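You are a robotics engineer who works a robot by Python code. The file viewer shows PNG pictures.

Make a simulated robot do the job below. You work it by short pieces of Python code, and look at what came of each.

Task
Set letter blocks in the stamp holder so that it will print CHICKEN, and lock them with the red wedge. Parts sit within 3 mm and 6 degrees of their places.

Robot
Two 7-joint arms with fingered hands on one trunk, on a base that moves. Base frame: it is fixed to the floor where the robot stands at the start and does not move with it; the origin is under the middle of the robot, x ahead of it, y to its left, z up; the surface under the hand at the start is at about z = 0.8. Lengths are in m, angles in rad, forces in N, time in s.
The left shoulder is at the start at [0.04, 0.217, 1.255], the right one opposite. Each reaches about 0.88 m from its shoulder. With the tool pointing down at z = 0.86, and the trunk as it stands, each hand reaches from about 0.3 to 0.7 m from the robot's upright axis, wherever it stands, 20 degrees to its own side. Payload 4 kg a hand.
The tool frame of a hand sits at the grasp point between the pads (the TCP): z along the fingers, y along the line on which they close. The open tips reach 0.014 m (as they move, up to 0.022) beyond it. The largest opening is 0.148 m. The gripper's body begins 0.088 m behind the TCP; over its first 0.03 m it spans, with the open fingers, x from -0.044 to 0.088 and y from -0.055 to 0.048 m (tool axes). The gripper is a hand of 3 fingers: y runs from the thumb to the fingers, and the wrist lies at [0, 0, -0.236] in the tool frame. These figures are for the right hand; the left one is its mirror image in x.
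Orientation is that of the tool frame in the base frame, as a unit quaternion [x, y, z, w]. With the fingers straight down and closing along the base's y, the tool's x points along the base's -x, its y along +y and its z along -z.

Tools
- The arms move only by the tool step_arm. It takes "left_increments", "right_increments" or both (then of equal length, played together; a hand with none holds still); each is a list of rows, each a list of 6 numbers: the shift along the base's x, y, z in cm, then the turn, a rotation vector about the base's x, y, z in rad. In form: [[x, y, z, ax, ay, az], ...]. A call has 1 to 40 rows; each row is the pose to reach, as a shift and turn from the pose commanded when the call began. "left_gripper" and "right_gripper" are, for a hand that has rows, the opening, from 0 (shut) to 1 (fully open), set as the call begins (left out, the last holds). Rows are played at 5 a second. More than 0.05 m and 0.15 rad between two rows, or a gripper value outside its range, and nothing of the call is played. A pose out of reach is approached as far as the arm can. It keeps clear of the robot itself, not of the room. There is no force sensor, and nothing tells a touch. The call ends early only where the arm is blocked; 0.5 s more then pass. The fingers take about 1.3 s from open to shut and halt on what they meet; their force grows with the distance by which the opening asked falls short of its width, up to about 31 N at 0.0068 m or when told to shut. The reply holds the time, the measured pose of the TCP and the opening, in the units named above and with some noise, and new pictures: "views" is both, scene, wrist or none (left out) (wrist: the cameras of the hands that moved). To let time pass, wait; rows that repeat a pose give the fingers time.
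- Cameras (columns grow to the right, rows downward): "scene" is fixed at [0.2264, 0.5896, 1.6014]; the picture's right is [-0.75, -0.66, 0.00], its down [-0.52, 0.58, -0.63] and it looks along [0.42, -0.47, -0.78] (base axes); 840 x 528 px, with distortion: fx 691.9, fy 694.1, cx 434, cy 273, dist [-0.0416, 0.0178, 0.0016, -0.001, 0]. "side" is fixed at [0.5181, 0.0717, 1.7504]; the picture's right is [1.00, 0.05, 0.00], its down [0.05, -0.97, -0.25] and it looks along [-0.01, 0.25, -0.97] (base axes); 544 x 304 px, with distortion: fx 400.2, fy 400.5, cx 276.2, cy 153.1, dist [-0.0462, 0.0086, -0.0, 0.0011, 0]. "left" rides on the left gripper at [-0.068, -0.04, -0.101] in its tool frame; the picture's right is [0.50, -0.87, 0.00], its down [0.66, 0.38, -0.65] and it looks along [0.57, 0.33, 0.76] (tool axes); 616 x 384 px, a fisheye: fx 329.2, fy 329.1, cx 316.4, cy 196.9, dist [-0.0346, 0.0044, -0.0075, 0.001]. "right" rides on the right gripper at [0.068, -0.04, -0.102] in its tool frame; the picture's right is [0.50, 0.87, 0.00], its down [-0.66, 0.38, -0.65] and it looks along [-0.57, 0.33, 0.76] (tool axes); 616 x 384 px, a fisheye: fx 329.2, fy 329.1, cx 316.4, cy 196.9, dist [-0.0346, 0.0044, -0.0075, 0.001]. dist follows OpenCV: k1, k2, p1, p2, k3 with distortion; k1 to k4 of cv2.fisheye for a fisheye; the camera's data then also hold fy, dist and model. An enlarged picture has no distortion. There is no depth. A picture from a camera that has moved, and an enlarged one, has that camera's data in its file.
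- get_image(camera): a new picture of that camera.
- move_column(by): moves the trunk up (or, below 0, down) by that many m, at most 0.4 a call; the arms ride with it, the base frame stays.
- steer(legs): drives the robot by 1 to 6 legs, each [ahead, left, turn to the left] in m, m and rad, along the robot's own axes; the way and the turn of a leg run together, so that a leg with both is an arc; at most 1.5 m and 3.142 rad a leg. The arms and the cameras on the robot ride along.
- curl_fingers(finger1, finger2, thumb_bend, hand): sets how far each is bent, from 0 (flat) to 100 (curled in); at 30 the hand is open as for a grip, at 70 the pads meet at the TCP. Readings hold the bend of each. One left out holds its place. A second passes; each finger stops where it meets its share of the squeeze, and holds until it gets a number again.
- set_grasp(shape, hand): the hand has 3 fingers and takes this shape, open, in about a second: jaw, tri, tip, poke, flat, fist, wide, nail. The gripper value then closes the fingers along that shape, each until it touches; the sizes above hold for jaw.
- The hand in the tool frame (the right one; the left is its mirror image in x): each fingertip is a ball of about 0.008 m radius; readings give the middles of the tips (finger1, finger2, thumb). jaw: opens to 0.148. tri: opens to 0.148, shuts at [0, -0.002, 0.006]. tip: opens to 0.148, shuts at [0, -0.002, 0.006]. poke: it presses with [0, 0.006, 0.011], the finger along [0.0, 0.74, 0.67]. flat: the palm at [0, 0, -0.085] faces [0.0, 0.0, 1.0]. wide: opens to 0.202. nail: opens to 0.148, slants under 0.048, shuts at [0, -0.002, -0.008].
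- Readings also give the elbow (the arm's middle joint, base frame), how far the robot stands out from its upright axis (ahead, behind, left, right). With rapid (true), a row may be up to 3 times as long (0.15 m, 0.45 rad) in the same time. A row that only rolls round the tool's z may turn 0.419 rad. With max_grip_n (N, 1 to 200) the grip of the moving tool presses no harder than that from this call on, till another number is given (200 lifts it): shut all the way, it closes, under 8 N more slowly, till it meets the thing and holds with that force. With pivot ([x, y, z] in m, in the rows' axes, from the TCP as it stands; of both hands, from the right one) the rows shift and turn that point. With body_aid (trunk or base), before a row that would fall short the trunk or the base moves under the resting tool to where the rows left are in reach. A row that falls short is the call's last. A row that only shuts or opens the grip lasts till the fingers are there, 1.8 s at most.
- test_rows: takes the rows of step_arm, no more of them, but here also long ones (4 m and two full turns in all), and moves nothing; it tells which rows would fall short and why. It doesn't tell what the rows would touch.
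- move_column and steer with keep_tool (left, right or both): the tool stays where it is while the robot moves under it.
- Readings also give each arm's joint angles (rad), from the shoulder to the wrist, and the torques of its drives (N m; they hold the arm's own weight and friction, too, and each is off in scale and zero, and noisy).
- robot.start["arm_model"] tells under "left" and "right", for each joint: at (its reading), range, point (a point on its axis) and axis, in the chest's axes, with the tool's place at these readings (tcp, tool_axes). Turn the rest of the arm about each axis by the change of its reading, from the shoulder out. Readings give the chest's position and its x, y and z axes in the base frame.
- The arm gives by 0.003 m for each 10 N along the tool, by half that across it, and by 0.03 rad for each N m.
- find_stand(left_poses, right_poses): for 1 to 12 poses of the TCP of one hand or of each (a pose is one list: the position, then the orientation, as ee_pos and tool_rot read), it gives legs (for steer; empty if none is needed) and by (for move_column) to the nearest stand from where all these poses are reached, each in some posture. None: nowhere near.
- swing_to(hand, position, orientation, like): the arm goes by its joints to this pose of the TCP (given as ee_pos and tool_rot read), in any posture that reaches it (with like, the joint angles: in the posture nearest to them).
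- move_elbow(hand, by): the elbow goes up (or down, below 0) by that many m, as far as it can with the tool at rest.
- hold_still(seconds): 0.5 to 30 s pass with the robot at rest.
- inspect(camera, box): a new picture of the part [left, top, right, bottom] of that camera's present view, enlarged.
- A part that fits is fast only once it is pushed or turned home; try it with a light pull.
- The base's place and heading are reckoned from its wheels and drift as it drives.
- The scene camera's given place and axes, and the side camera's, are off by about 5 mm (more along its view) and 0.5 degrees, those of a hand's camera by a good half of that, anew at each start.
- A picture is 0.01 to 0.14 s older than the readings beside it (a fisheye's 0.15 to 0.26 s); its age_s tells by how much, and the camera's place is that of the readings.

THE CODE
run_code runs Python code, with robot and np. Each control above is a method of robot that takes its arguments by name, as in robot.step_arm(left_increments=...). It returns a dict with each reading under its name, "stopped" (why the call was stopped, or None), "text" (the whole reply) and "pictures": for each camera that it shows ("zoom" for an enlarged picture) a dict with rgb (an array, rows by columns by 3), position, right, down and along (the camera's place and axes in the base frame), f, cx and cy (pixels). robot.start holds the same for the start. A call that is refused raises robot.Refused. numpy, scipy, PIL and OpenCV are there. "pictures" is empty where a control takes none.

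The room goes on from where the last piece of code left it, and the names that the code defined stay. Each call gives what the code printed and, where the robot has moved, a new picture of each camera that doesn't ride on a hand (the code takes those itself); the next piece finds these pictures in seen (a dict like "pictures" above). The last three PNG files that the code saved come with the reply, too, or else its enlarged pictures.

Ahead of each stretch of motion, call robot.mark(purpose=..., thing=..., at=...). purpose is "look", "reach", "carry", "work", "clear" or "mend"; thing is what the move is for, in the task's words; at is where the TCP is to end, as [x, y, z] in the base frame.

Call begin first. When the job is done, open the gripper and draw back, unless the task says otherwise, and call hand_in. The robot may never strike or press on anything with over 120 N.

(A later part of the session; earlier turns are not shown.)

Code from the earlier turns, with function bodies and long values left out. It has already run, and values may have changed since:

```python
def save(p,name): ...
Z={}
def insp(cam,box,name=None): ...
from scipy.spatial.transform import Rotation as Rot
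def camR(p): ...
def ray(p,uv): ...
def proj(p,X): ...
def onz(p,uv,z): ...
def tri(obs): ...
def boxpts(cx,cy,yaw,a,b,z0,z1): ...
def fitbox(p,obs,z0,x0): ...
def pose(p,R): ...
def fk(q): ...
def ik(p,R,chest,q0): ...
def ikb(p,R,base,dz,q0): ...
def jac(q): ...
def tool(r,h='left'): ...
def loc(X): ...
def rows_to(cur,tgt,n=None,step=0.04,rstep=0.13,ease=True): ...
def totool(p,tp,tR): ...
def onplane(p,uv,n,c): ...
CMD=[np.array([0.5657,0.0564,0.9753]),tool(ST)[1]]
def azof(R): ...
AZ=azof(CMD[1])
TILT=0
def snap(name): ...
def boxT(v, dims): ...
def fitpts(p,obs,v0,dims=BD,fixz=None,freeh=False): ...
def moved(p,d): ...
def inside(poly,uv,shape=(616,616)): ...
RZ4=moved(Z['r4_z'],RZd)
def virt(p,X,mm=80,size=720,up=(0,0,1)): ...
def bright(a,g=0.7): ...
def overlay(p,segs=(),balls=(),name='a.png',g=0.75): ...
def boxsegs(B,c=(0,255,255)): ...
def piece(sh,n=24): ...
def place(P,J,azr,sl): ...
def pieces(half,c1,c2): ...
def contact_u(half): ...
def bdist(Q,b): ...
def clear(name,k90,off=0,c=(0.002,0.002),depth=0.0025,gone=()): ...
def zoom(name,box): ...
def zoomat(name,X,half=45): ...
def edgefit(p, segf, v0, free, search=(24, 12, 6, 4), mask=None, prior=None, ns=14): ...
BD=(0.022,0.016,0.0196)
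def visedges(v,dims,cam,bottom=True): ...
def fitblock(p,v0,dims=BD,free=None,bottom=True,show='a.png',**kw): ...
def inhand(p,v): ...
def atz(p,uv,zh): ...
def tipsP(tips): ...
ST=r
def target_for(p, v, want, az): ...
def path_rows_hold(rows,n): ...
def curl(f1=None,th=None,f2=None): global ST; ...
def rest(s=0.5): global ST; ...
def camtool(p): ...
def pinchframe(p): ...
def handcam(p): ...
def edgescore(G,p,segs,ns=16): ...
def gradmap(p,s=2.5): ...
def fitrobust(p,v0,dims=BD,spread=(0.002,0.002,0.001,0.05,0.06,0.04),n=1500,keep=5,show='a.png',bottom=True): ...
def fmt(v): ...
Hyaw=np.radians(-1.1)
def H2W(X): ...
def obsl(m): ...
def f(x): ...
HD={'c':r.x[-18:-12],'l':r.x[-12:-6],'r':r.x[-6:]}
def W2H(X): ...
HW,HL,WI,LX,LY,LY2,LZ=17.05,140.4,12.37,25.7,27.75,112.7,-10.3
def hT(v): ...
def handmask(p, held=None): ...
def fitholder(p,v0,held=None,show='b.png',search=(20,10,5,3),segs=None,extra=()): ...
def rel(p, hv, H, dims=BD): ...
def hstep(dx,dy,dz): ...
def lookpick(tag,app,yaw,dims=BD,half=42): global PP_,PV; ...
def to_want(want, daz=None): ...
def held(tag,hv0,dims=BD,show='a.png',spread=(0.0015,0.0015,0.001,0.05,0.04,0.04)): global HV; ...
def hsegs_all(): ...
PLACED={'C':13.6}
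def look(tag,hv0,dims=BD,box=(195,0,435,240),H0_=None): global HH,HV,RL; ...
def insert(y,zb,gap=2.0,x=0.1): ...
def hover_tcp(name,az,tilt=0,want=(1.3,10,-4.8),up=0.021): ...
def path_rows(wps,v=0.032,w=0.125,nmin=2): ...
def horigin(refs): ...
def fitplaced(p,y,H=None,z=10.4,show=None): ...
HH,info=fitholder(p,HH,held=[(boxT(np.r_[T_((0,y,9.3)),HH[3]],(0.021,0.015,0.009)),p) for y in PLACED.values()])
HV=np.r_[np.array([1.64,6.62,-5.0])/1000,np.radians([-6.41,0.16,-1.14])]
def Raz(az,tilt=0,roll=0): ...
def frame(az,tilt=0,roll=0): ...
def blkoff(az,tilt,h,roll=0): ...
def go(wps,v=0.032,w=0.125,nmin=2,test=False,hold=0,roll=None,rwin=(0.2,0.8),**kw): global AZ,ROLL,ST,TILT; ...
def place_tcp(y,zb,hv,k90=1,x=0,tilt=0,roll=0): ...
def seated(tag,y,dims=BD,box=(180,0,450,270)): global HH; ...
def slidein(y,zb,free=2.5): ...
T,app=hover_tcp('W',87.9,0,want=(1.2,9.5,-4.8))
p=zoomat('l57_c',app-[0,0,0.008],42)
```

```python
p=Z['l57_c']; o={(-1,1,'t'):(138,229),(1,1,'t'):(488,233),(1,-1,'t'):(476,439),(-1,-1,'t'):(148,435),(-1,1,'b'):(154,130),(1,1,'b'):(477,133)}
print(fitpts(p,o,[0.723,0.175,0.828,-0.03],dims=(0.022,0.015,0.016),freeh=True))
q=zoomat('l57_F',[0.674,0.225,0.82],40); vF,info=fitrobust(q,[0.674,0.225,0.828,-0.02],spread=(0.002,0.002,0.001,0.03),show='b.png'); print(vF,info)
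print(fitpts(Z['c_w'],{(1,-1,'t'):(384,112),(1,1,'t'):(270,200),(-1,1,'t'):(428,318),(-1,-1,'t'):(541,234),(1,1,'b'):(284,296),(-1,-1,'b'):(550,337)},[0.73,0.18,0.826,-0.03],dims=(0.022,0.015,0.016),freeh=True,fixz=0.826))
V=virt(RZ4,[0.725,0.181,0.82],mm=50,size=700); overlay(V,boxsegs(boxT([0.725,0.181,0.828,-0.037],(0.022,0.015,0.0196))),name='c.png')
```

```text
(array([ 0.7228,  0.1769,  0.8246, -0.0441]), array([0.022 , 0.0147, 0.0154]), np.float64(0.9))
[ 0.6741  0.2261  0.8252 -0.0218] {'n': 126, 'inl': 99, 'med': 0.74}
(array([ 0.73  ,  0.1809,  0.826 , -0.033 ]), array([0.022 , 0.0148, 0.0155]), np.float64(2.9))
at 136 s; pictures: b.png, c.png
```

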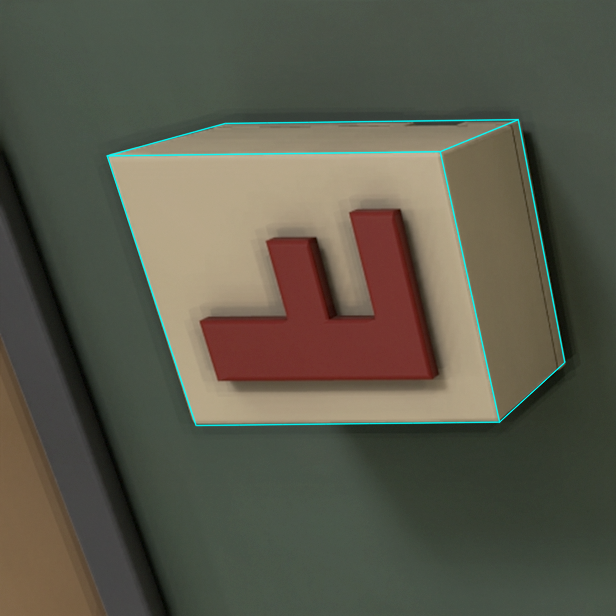

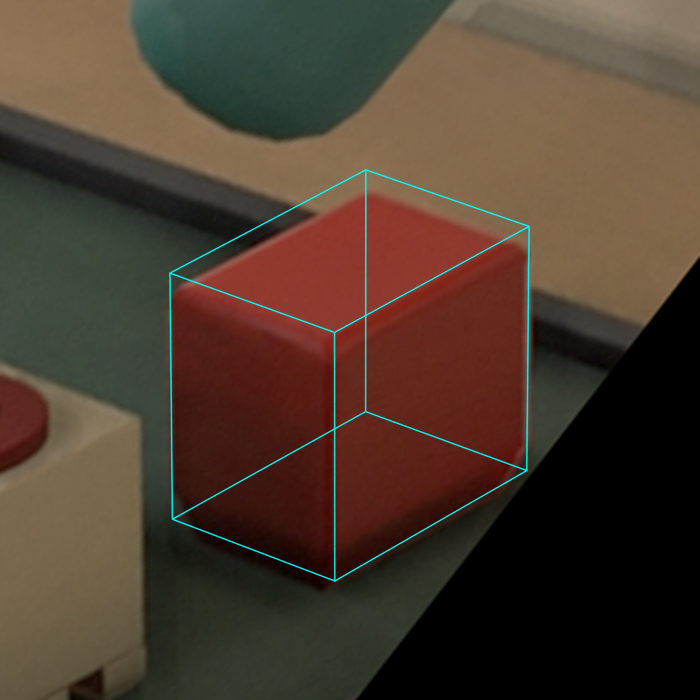

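```python
WD=(0.022,0.0148,0.0156)
PP_=Z['l57_c']; PV=np.array([0.7228,0.1768,0.825,-0.0441]); print(inhand(PP_,PV))
T,az=to_want((1.2,9.5,-5.3)); print(T-CMD[0],az)
go([(T+[0,0,0.014],az,TILT,2),(T,az,TILT)],v=0.007,hold=1)
lookpick('l58',PV[:3]+[0,0,0.001],PV[3],dims=WD); snap('l58')
```

```text
(array([  2.66,  10.51, -29.19]), -0.67, array([ 0.14, -0.15]))
[-0.0016  0.001  -0.0239] 87.23
rows 8 stopped None t 137.5 pos [0.7219 0.1661 0.8295] err mm [-0.5 -0.6 -0.7] rot err deg [-0.08  0.31 -0.16] q [ 0.39  1.37 -0.38  1.63 -2.39  1.95  0.79] elbow [0.5315, 0.3762, 1.0643]
block [ 0.723   0.1766  0.8259 -0.0425] -2.44 {'n': 89, 'inl': 86, 'med': 0.19} in hand (array([-0.09, 11.45, -3.66]), 0.43, array([0.2 , 0.06]))
at 138 s; pictures: scene, side, a.png, l58.png
```

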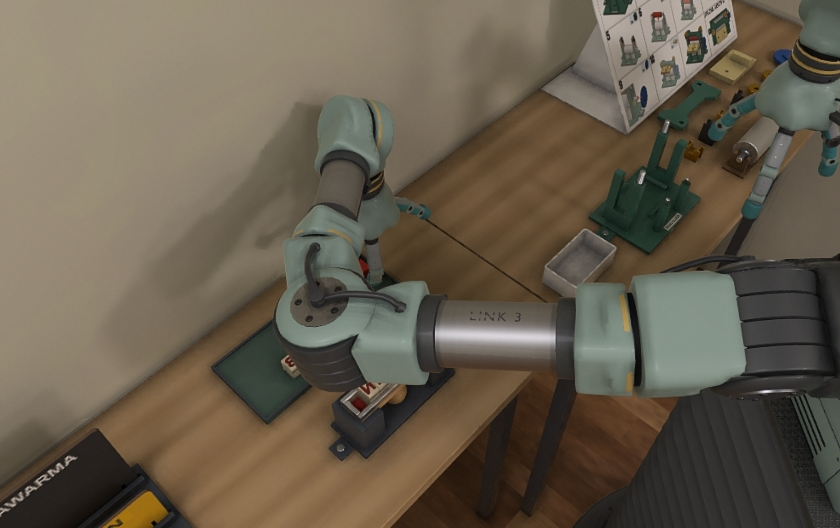

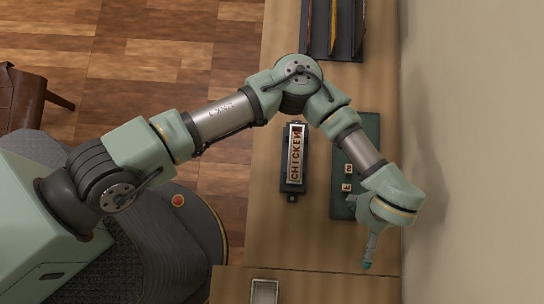

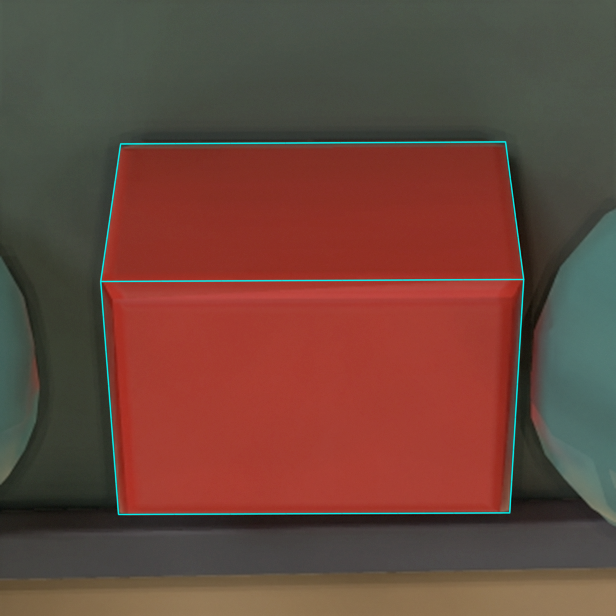

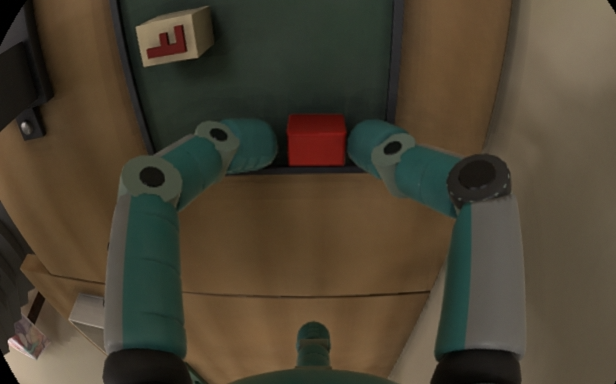

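```python
tp,M=pinchframe(PP_)
go([(CMD[0]+M.T@np.array([-0.0008,0.0018,0.001]),AZ+0.3)],nmin=1)
curl(f1=64.3,th=64.3)
held('l59',[0.001,0.008,-0.0045,-0.03,0,0],dims=WD)
```

```text
rows 1 stopped None t 138.3 pos [0.7243 0.1681 0.831 ] err mm [ 1.  -0.3 -0.2] rot err deg [-0.02  0.41  0.11] q [ 0.38  1.37 -0.38  1.63 -2.38  1.95  0.8 ] elbow [0.5348, 0.3771, 1.0647]
curl None [64.0, 4.0, 63.0] [[16.5, 8.7, -4.9], [-17.1, 10.8, -6.2]] 139.5
in hand pos mm [ 1.26  7.02 -3.87] yaw -2.61 tilt [0.97 0.29] {'n': 86, 'inl': 64, 'med': 0.21}
at 140 s; pictures: scene, side, a.png
```

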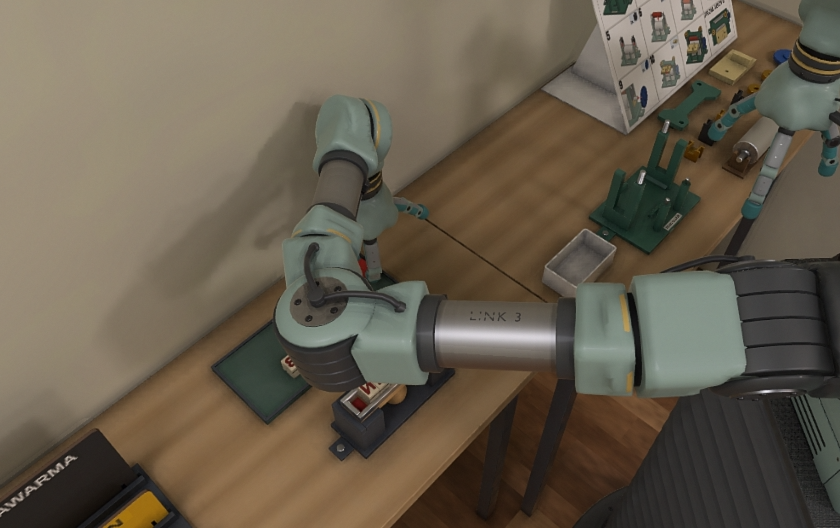

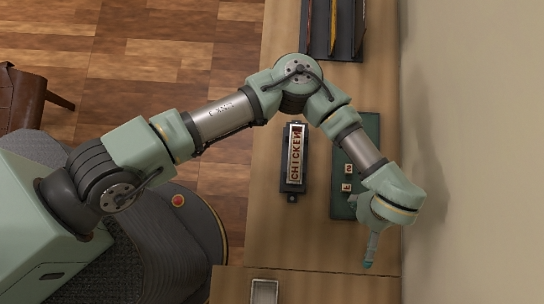

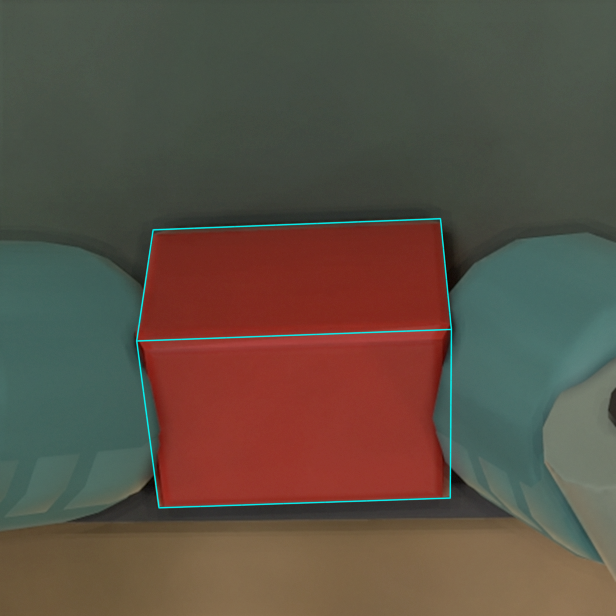

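```python
T,az=place_tcp(127.0,14.5,HV); print(T,az)
robot.mark(purpose='carry',thing='red wedge',at=[float(x) for x in T+[0,0,-0.021]])
go([(CMD[0]+[0,0,0.03],AZ,0,2),([0.69,0.21,0.91],87,0),([0.59,0.325,0.928],az,0),(T+[0.001,0,0.008],az,0,2),(T,az,0,1.5)],hold=2)
look('l60',HV,dims=WD,box=(180,0,450,270));
```

```text
[0.5549 0.3431 0.9087] 86.19096079053936
rows 17 stopped None t 143.0 pos [0.5546 0.343  0.9073] err mm [-0.3 -0.1 -1.4] rot err deg [0.12 0.19 0.21] q [ 0.75  2.27 -1.28  2.19 -1.66  1.16  0.9 ] elbow [0.3583, 0.4821, 1.2953]
in hand pos mm [ 0.88  6.53 -3.46] yaw -2.55 tilt [ 1.77 -2.13] {'n': 87, 'inl': 60, 'med': 0.63}
holder [ 0.549   0.222   0.8722 -0.0262] {'n': 126, 'inl': 125, 'med': 0.37}
{'top': array([  0.85, 127.16,  34.09]), 'bot': array([  0.2 , 127.65,  18.51]), 'yaw': np.float64(0.61), 'lean': array([ 2.38, -1.82])}
at 143 s; pictures: scene, side, a.png, b.png
```

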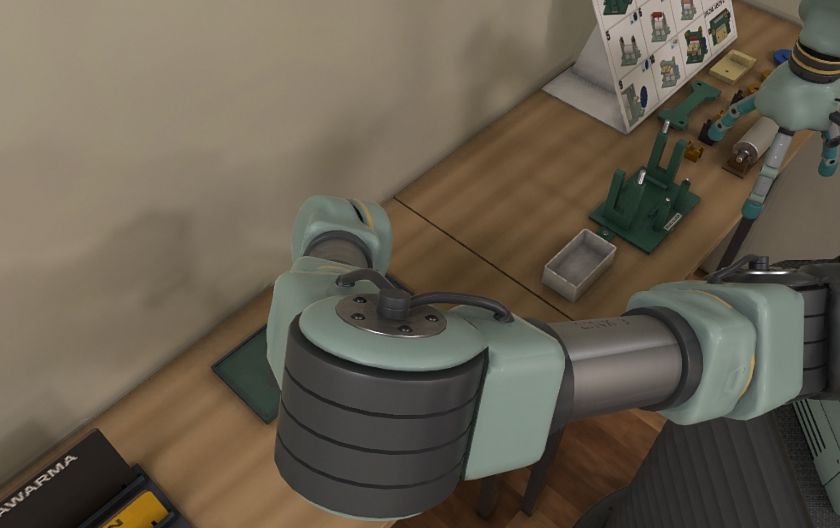

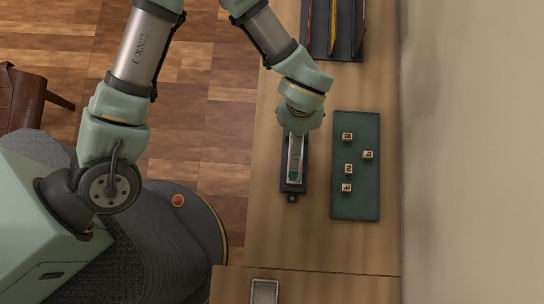

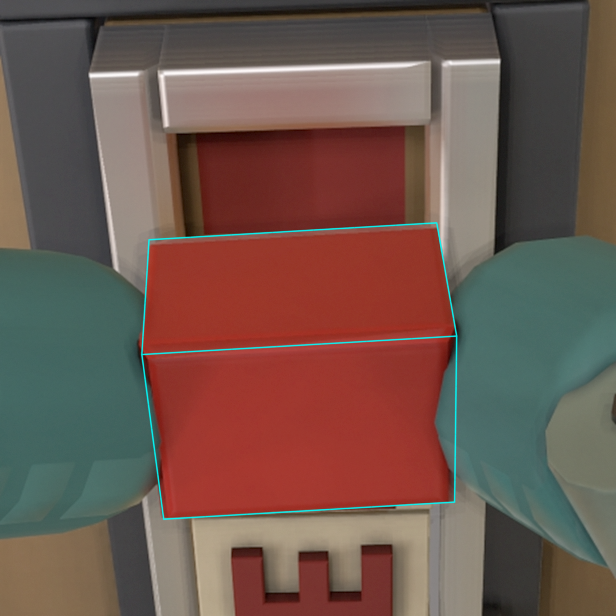

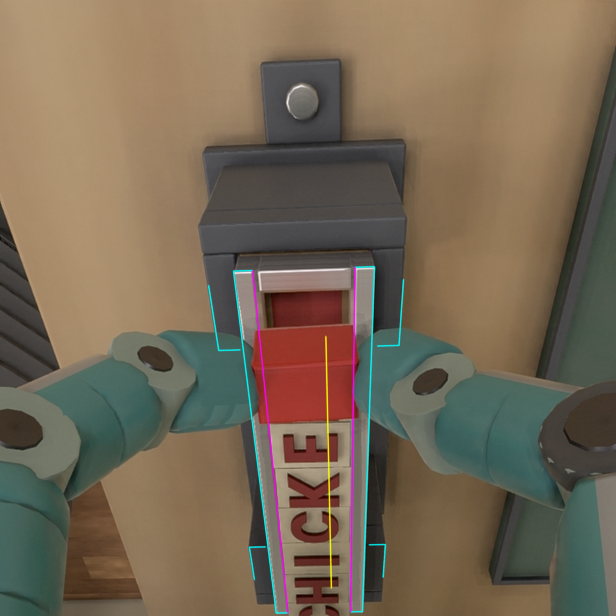

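```python
o={(1,1,'t'):(139,343),(-1,1,'t'):(455,328),(-1,-1,'t'):(455,502),(1,-1,'t'):(163,518),(1,1,'b'):(150,240),(-1,1,'b'):(437,223)}
hv,_,e=fitpts(handcam(Z['l60_c']),o,HV,dims=WD); print(fmt(hv),e,rel(Z['l60_h'],hv,HH,WD))
go([(CMD[0]+hstep(-0.4,-0.3,-3),AZ-0.6,0,1.5),(CMD[0]+hstep(-0.4,-0.4,-13.0),AZ-0.6,0,2.5)],v=0.006,hold=2,roll=0.8)
look('l61',hv,dims=WD,box=(180,0,450,270));
```

```text
pos mm [ 0.95  7.31 -2.95] yaw -2.81 tilt [-1.33 -1.47] 1.7 {'top': array([  0.81, 127.94,  34.59]), 'bot': array([  0.35, 127.59,  19.  ]), 'yaw': np.float64(0.82), 'lean': array([1.69, 1.28])}
rows 8 stopped None t 144.7 pos [0.5536 0.3431 0.8953] err mm [-0.9  0.4 -0.4] rot err deg [-0.15  0.25  0.14] q [ 0.78  2.25 -1.34  2.2  -1.71  1.12  0.92] elbow [0.3598, 0.4876, 1.2855]
in hand pos mm [ 0.91  6.8  -3.22] yaw -2.71 tilt [ 1.   -1.77] {'n': 86, 'inl': 56, 'med': 0.55}
holder [ 0.549   0.2221  0.872  -0.0268] {'n': 113, 'inl': 103, 'med': 0.35}
{'top': array([ -0.95, 127.23,  20.66]), 'bot': array([ -1.31, 127.47,   5.07]), 'yaw': np.float64(0.04), 'lean': array([ 1.3 , -0.85])}
at 145 s; pictures: scene, side, a.png, b.png
```

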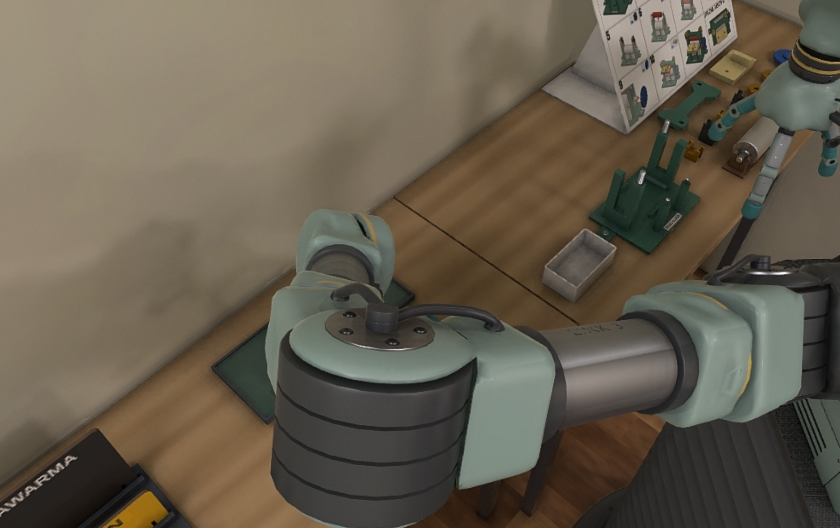

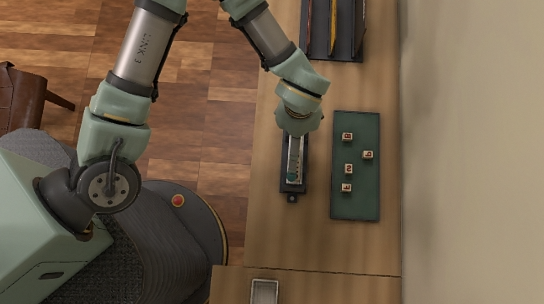

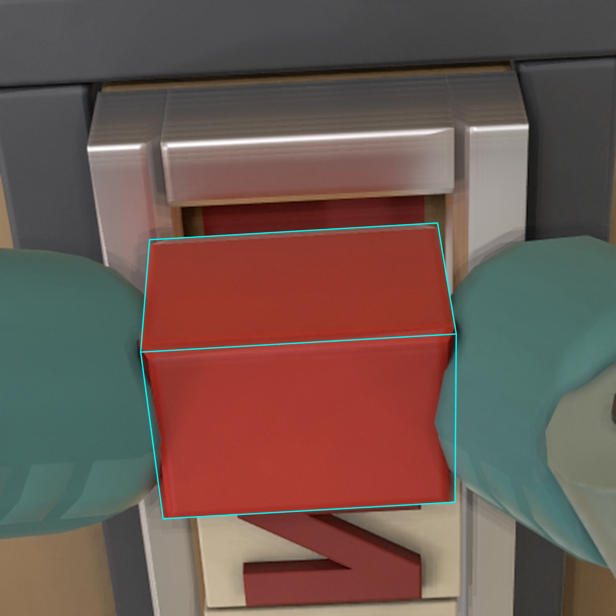

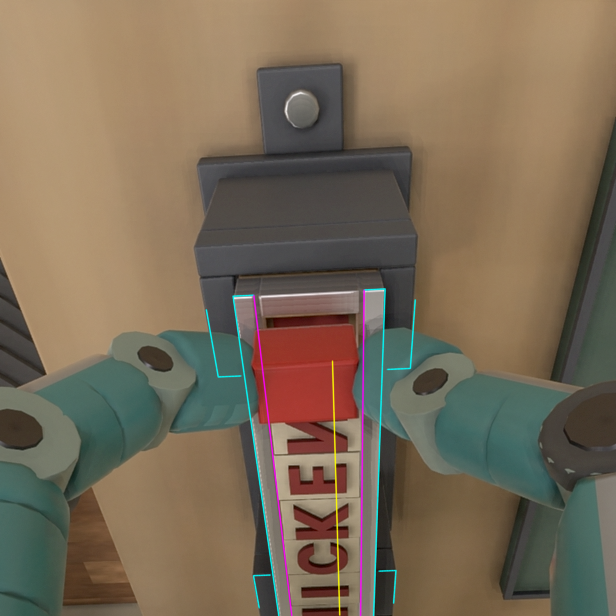

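```python
go([(CMD[0]+hstep(1.1,-0.7,-0.5),AZ,0,2),(CMD[0]+hstep(1.0,-0.8,-7.0),AZ,0,2.5)],v=0.006,hold=2)
look('l62',HV,dims=WD,box=(180,0,450,270));
```

```text
rows 9 stopped None t 146.8 pos [0.5535 0.3418 0.8887] err mm [-2.  -0.1 -0. ] rot err deg [-0.15  0.25  0.14] q [ 0.78  2.24 -1.35  2.2  -1.73  1.11  0.94] elbow [0.3632, 0.4881, 1.2837]
in hand pos mm [ 0.87  6.57 -3.05] yaw -1.83 tilt [ 4.8  -2.87] {'n': 89, 'inl': 64, 'med': 0.8}
holder [ 0.5483  0.2223  0.8716 -0.0287] {'n': 98, 'inl': 96, 'med': 0.35}
{'top': array([  0.36, 125.82,  13.84]), 'bot': array([ -0.28, 127.1 ,  -1.69]), 'yaw': np.float64(-0.73), 'lean': array([ 2.35, -4.72])}
at 147 s; pictures: scene, side, a.png, b.png
```

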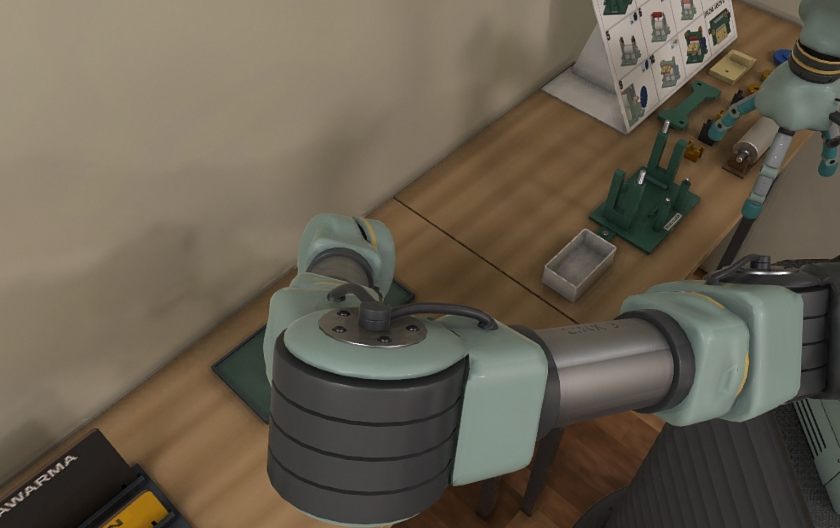

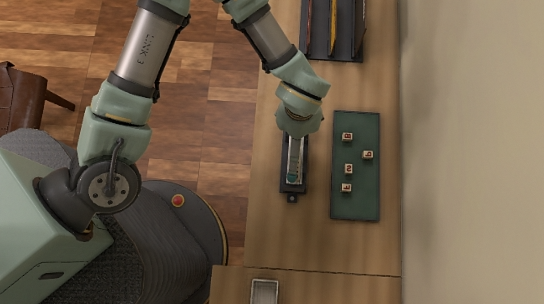

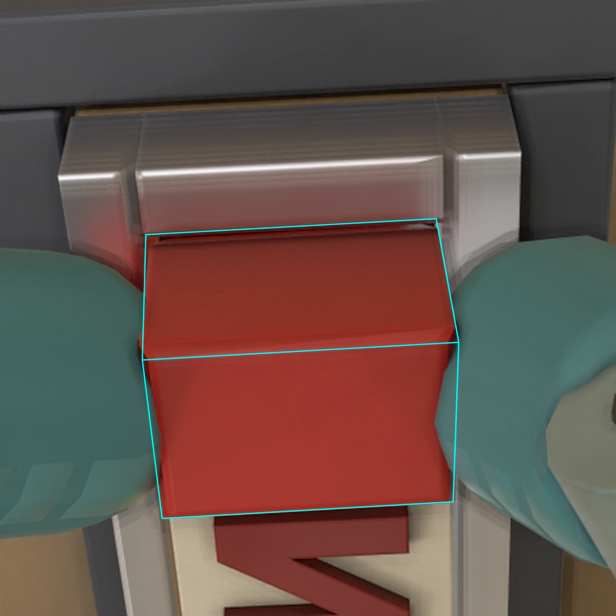

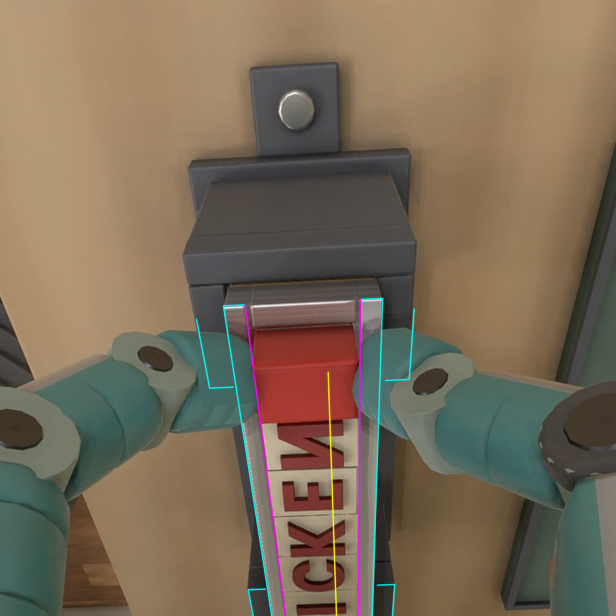

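```python
robot.mark(purpose='work',thing='red wedge, seat it',at=[float(x) for x in CMD[0]])
curl(f1=61,th=61)
p=zoom('l63_c',[255,85,375,205]); overlay(p,name='a.png')
p=zoom('l63_h',(180,0,450,270)); T_=hT(HH)
HH,info=fitholder(p,HH,held=[(boxT(np.r_[T_((0,yy,10.3)),HH[3]],(0.021,0.015,0.010)),p) for yy in list(PLACED.values())+[126.5]]); print(HH,info)
```

```text
curl None [61.0, 4.0, 60.0] [[21.7, 12.9, -5.8], [-21.9, 12.2, -4.8]] 147.9
[ 0.5483  0.2224  0.8718 -0.0287] {'n': 102, 'inl': 98, 'med': 0.27}
at 148 s; pictures: scene, side, a.png, b.png
```

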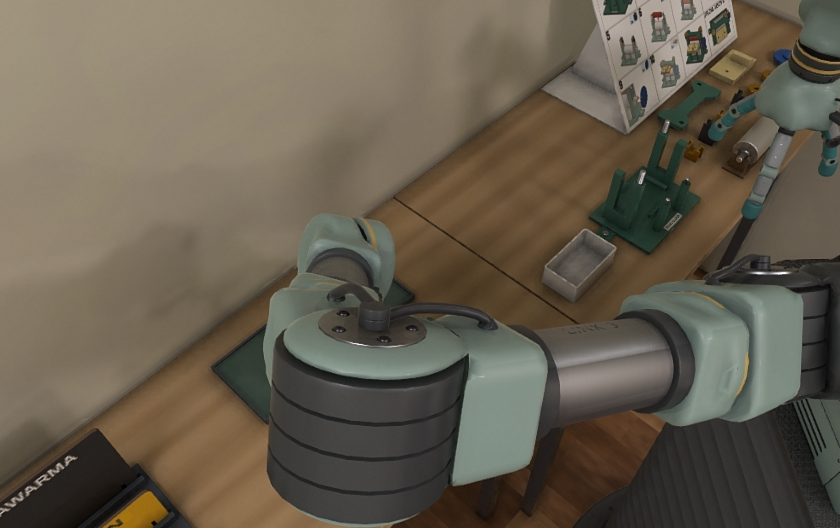

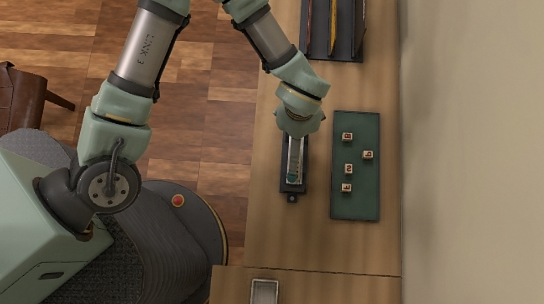

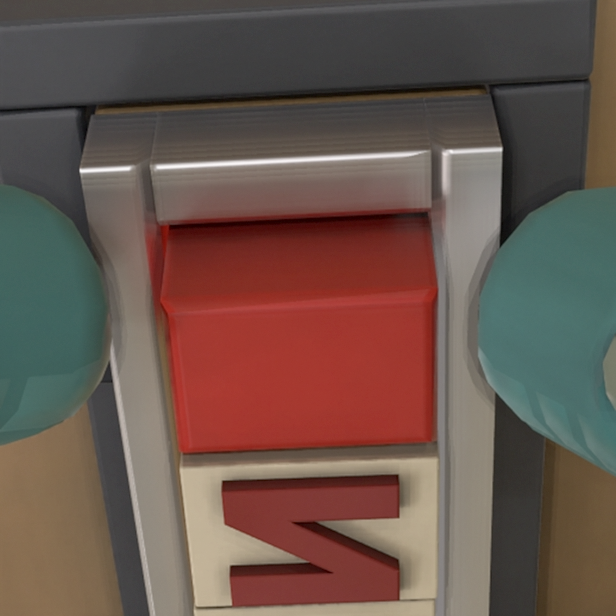

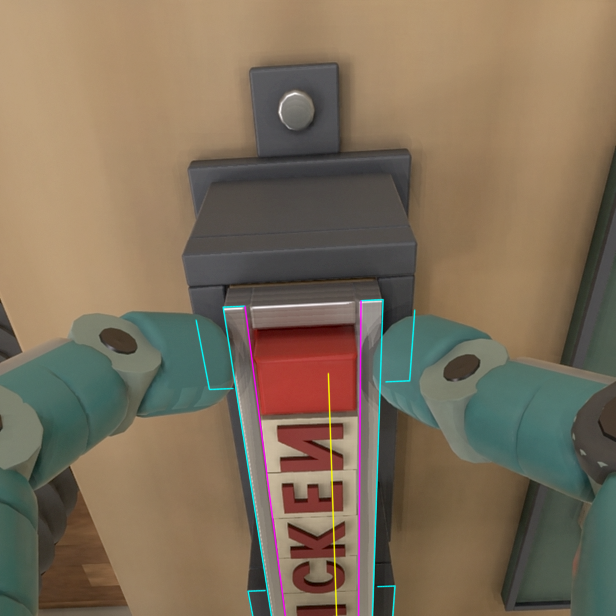

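```python
p=zoom('l63_z',[275,110,350,185]); overlay(p,name='a.png')
p=Z['l63_c']; T_=hT(HH)
def toH(v): return (Rot.from_euler('z',-HH[3]).apply(v[:3]-HH[:3])*1000).round(2),np.degrees(v[3]-HH[3]).round(2),np.degrees(v[4:]).round(2)
o={(-1,1,'t'):(160,303),(1,1,'t'):(438,287),(1,-1,'t'):(437,442),(-1,-1,'t'):(182,453)}
v,_,e=fitpts(p,o,np.r_[T_((0,126.5,10)),HH[3]],dims=WD); print('wedge',toH(v),e)
o={(-1,1,'t'):(181,463),(1,1,'t'):(438,455),(1,-1,'t'):(436,598),(-1,-1,'t'):(196,606)}
v,_,e=fitpts(p,o,np.r_[T_((0,110,10)),HH[3]],dims=BD); print('N',toH(v),e)
q=insp('scene',[340,385,390,425],'c63'); save(q,'b.png')
```

```text
wedge (array([  0.32, 124.97,   8.25]), np.float64(0.47), array([], dtype=float64)) 1.7
N (array([  0.27, 109.09,   9.55]), np.float64(-0.68), array([], dtype=float64)) 1.6
at 148 s; pictures: a.png, b.png
```

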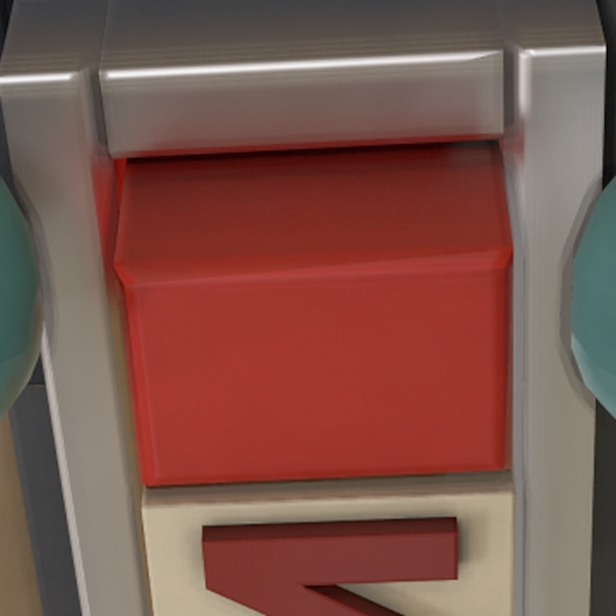

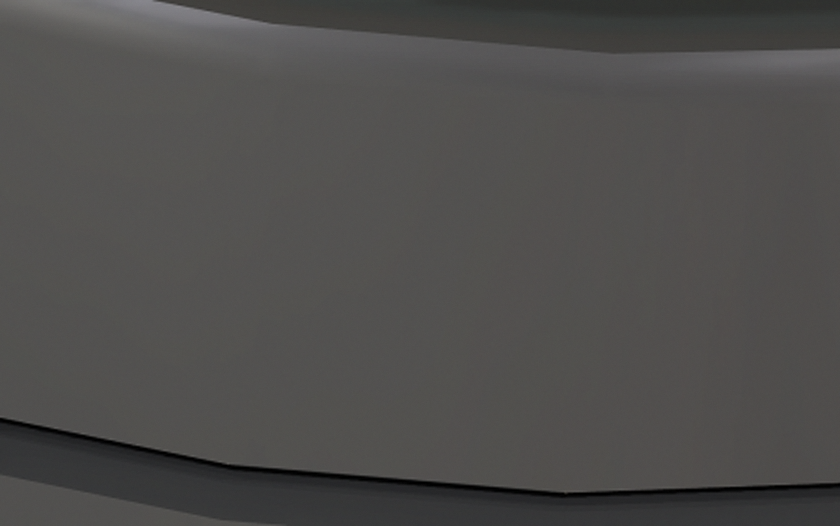

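```python
def HofPic(n,H0_,ys):
    p=Z[n]; T=hT(H0_); H,info=fitholder(p,H0_,held=[(boxT(np.r_[T((0,yy,10.3)),H0_[3]],(0.021,0.015,0.010)),p) for yy in ys],show=None); return H
def atH(p,H,uv,z): X=onz(p,uv,H[2]+z/1000); return (Rot.from_euler('z',-H[3]).apply(X-H[:3])*1000).round(2)
H43=HofPic('l43_h',np.array([0.5495,0.2226,0.871,-0.027]),[13.4,29.4,45.5,63,81])
p=Z['l43_h']; print('end wall inner edge',atH(p,H43,(280,73.5),-0.5),'red',atH(p,H43,(236,153),-10.2),atH(p,H43,(332,149),-10.2),'rib end',atH(p,H43,(311,165),-8))
p=Z['l63_z']; print('wall edge',atH(p,HH,(310,150),-0.5),'N near top',atH(p,HH,(330,496),9.6),'wedge far top',atH(p,HH,(330,477),8.6),'wedge near side top',atH(p,HH,(115,268),8.2),atH(p,HH,(513,251),8.2),'outer end',atH(p,HH,(40,76),0),atH(p,HH,(560,50),0))
p=Z['l63_c']; tp,M=pinchframe(p); print('wedge top in hand',M@(hT(HH)((0.3,125.7,9.0))-tp)*1000)
for k,Q in zip(('f1','th'),pieces(0.011,0.003,0.003)): print(k,(Q[Q[:,2]<Q[:,2].min()+0.0003].mean(0)*1000).round(1))
print(ST['left_joint torques'])
```

```text
end wall inner edge [  0.15 134.3   -0.5 ] red [ -9.35 120.02 -10.2 ] [  9.65 119.78 -10.2 ] rib end [  5.26 117.65  -8.  ]
wall edge [  0.19 134.37  -0.5 ] N near top [  0.45 117.2    9.6 ] wedge far top [  0.49 117.85   8.6 ] wedge near side top [-10.66 132.41   8.2 ] [ 11.24 132.36   8.2 ] outer end [-14.55 139.96   0.  ] [ 14.35 140.06   0.  ]
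wedge top in hand [ 0.9356  6.4926 -7.2294]
f1 [ 25.7  11.4 -18.7]
th [-25.9  12.9 -16.6]
[-2.28, 11.64, 5.47, -1.49, 0.0, 0.01, 0.0]
at 148 s; pictures: none, as the robot has not moved
```

```python
tp,M=pinchframe(Z['l63_c']); side=M.T@np.array([-0.024,-0.004,0]); side[2]=0; C0=CMD[0].copy(); tq0=np.array(ST['left_joint torques'])
robot.mark(purpose='work',thing='red wedge, press it home',at=[float(x) for x in C0+side+[0,0,0.005]])
go([(C0+[0,0,0.016],AZ,0,2),(C0+side*0.6+[0,0,0.019],AZ,0,1.5),(C0+side+[0,0,0.016],AZ,0,1.5),(C0+side+[0,0,0.005],AZ,0,3)],v=0.012,hold=2,roll=0,rwin=(0.1,0.5))
print(tq0,ST['left_joint torques'],tipsP(ST['left_fingertips']))
snap('l64'); p=zoom('l64_c',[180,80,330,230]); overlay(p,name='a.png')
```

```text
rows 12 stopped None t 150.9 pos [0.5774 0.3375 0.8983] err mm [-1.7  1.4  4.6] rot err deg [ 0.03  0.26 -0.01] q [ 0.74  2.19 -1.26  2.11 -1.68  1.17  0.88] elbow [0.3816, 0.4793, 1.2793]
[-2.28 11.64  5.47 -1.49  0.    0.01  0.  ] [-2.37, 9.1, 4.18, -1.36, 0.1, -0.21, -0.01] [[  21.8   11.9   -7.1]
 [   0.3 -109.3   12. ]
 [ -22.1   12.9   -6.4]]
at 151 s; pictures: scene, side, l64.png, a.png
```

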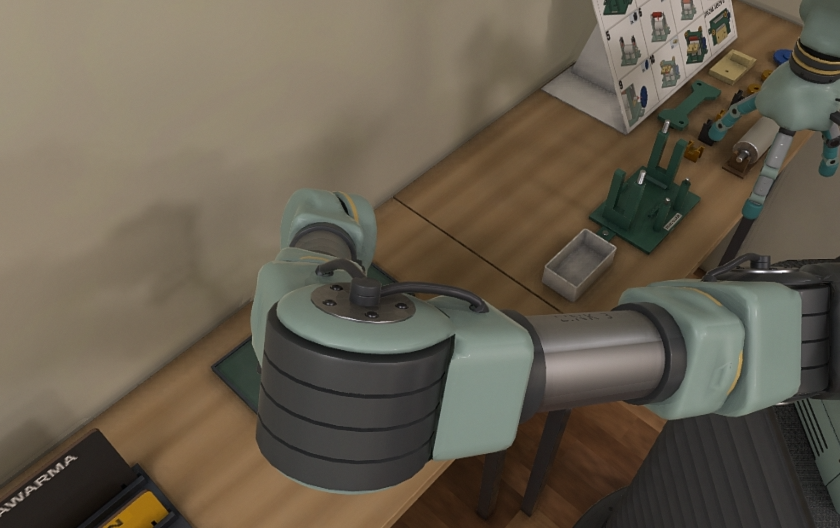

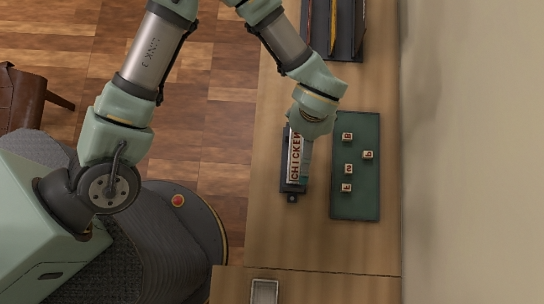

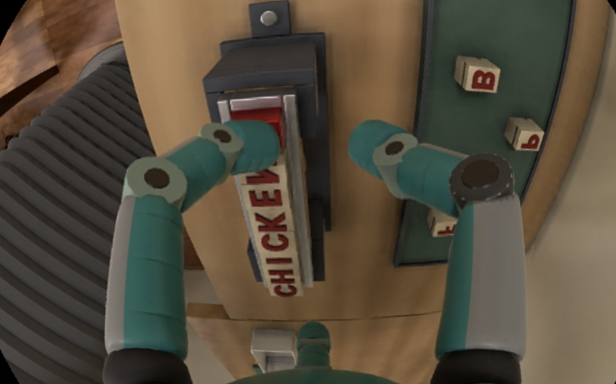

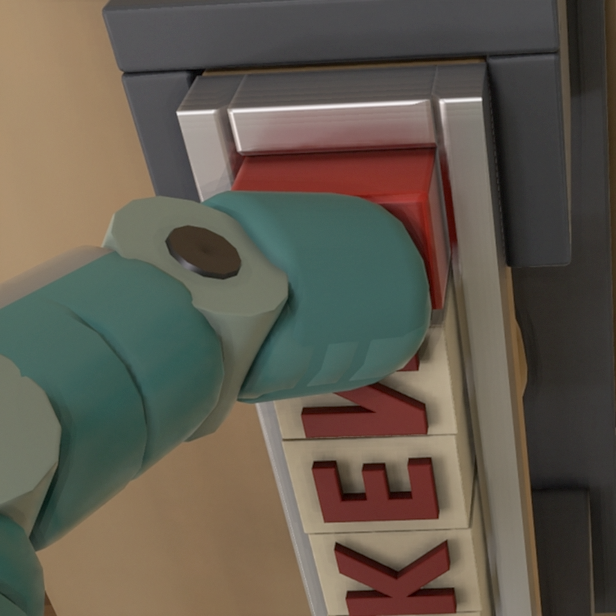

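```python
robot.mark(purpose='clear',thing='red wedge and stamp holder',at=[0.555,0.285,0.94])
go([(CMD[0]+[0,0,0.022],AZ,0,2),([0.555,0.285,0.94],87,0,3)],hold=1)
snap('l65'); p=zoom('l65_h',(215,0,415,200)); T_=hT(HH)
HH,info=fitholder(p,HH,held=[(boxT(np.r_[T_((0,yy,10.3)),HH[3]],(0.021,0.015,0.010)),p) for yy in list(PLACED.values())+[126.5]]); print(HH,info)
q=zoomat('l65_w',hT(HH)((0,122,5)),42); overlay(q,name='a.png')
for y in (13.4,29.4,45.4,61.4,77.4,93.4,109.6): print(y,fitplaced(p,y,z=9.9))
```

```text
rows 8 stopped None t 152.9 pos [0.5552 0.2857 0.9384] err mm [ 0.2  0.7 -1.6] rot err deg [0.02 0.26 0.23] q [ 0.7   2.21 -1.05  2.26 -1.69  1.3   1.06] elbow [0.3816, 0.4694, 1.2962]
[ 0.5484  0.2216  0.8717 -0.0236] {'n': 140, 'inl': 125, 'med': 0.2}
13.4 (array([ 0.02, 13.47,  9.9 ]), 0.3, {'n': 56, 'inl': 53, 'med': 0.14})
29.4 (array([-0.29, 29.73,  9.9 ]), -0.3, {'n': 56, 'inl': 53, 'med': 0.3})
45.4 (array([ 0.1 , 45.84,  9.9 ]), 0.1, {'n': 56, 'inl': 52, 'med': 0.2})
61.4 (array([-0.07, 62.13,  9.9 ]), -0.0, {'n': 56, 'inl': 45, 'med': 0.19})
77.4 (array([ 0.25, 77.68,  9.9 ]), -0.1, {'n': 56, 'inl': 44, 'med': 0.13})
93.4 (array([-0.15, 93.08,  9.9 ]), -0.1, {'n': 56, 'inl': 56, 'med': 0.17})
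109.6 (array([  0.21, 109.32,   9.9 ]), -0.8, {'n': 56, 'inl': 51, 'med': 0.2})
at 153 s; pictures: scene, side, l65.png, b.png, a.png
```

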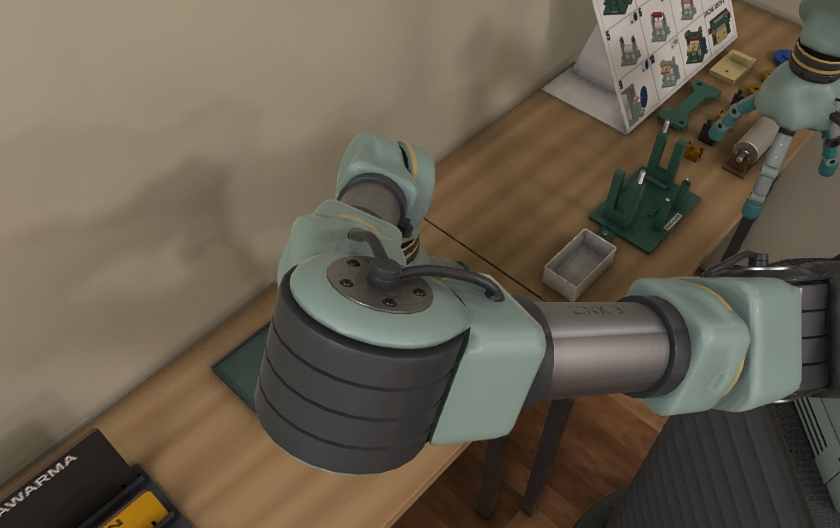

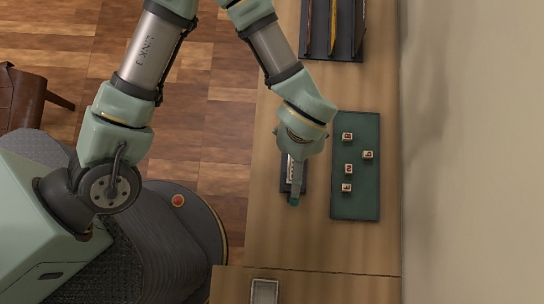

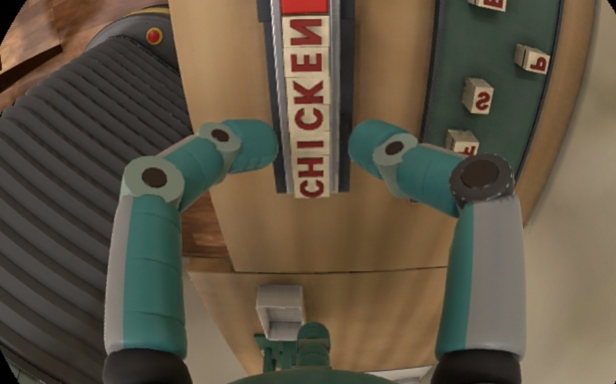

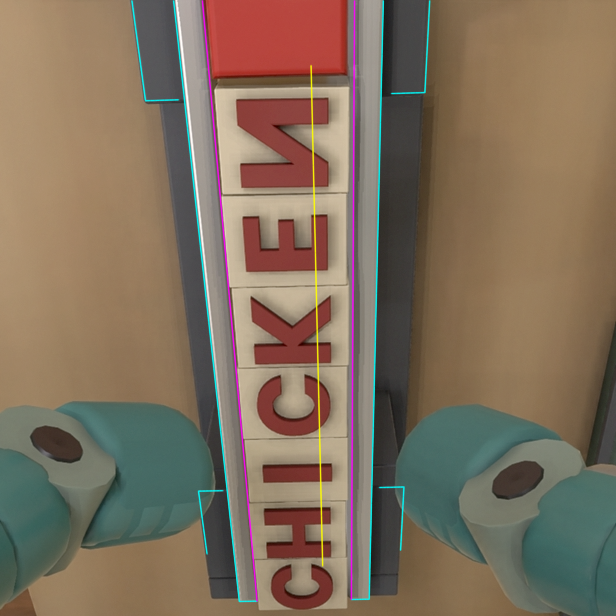

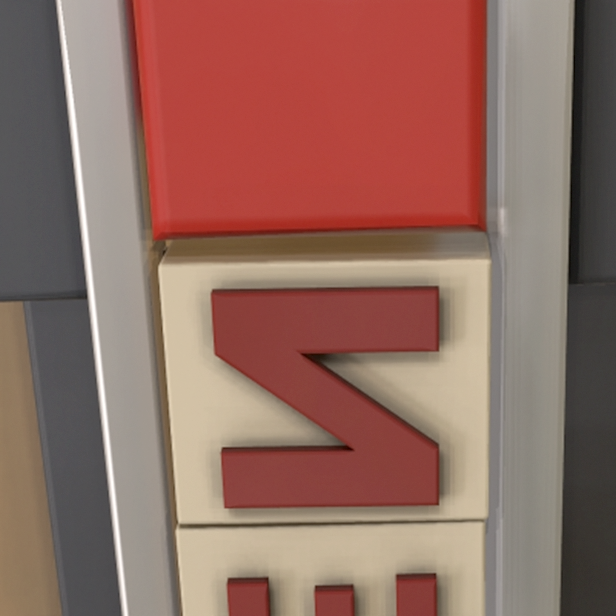

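```python
robot.mark(purpose='clear',thing='stamp holder',at=[0.54,0.10,1.01])
go([([0.552,0.24,0.975],87,0),([0.54,0.10,1.01],87,0)],left_gripper=1.0)
print(ST['left_shape'],ST['left_grip_width'])
p=insp('scene',[325,320,455,430],'c_end'); save(p,'a.png')
p=insp('scene',[335,375,395,425],'c_end2'); save(p,'b.png')
p=insp('side',[265,115,325,195],'s_end'); save(p,'c.png')
```

```text
rows 9 stopped None t 155.2 pos [0.5417 0.0994 1.0111] err mm [ 1.7 -0.6  1.1] rot err deg [-0.02  0.41  0.23] q [-0.04  2.05  0.12  2.29 -1.62  1.57  1.53] elbow [0.4954, 0.3719, 1.3061]
wide 0.2016
at 155 s; pictures: scene, side, a.png, b.png, c.png
```

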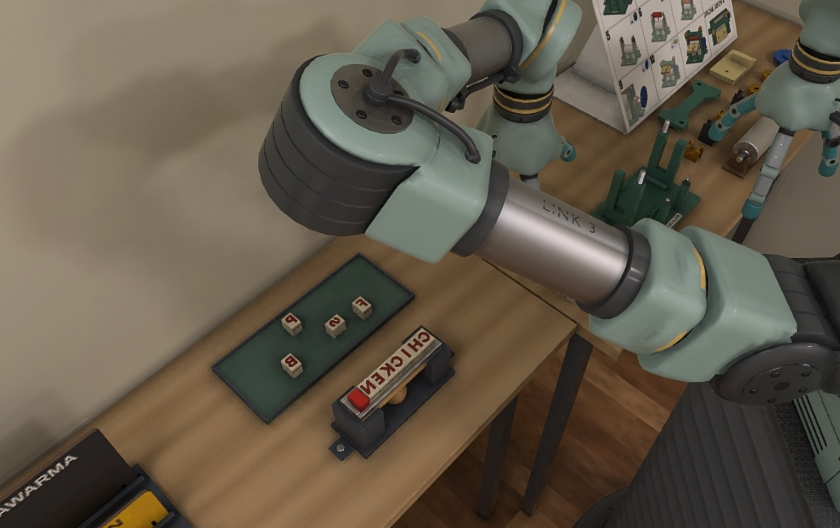

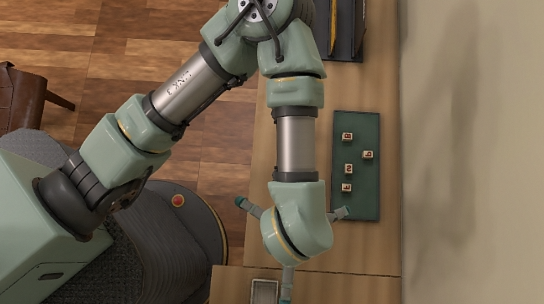

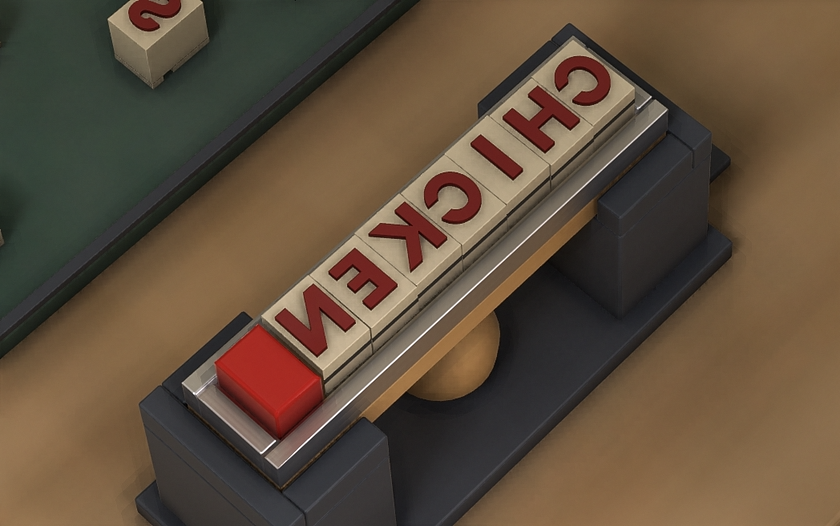

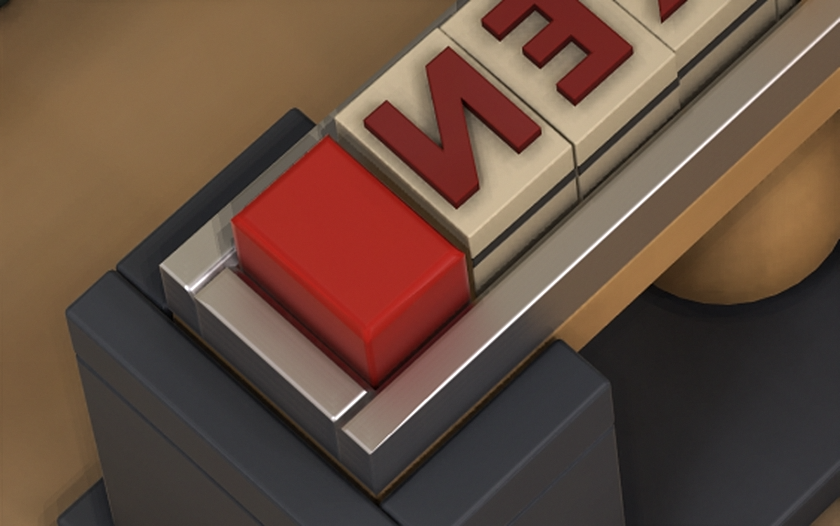

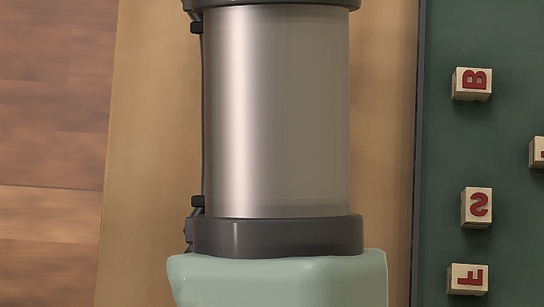

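```python
q=moved(Z['c_end2'],HD['c']); print('holder corners',proj(q,[H2W((HW,HL,0)),H2W((-HW,HL,0))]))
o={(1,-1,'t'):(329,136),(1,1,'t'):(231,220),(-1,1,'t'):(368,340),(-1,-1,'t'):(468,256)}
for zt in (8.3,9.0):
    v,_,e=fitpts(q,o,np.r_[H2W((0,126.5,zt)),Hyaw],dims=WD,fixz=H2W((0,0,zt))[2]); print('wedge',W2H(v[:3]).round(2),np.degrees(v[3]-Hyaw).round(1),e)
o={(1,-1,'t'):(440,28),(1,1,'t'):(335,117),(-1,1,'t'):(469,237),(-1,-1,'t'):(573,145)}
v,_,e=fitpts(q,o,np.r_[H2W((0,109.5,9.8)),Hyaw],dims=BD,fixz=H2W((0,0,9.8))[2]); print('N',W2H(v[:3]).round(2),np.degrees(v[3]-Hyaw).round(1),e)
```

```text
holder corners [[159.5643 268.1226]
 [369.8831 456.5063]]
wedge [  0.52 126.02   8.3 ] -0.3 2.3
wedge [  0.2  126.24   9.  ] -0.3 2.4
N [  0.89 109.31   9.8 ] -0.9 1.3
at 155 s; pictures: none, as the robot has not moved
```

Request:
hand_in()

```text
Handed in.
```

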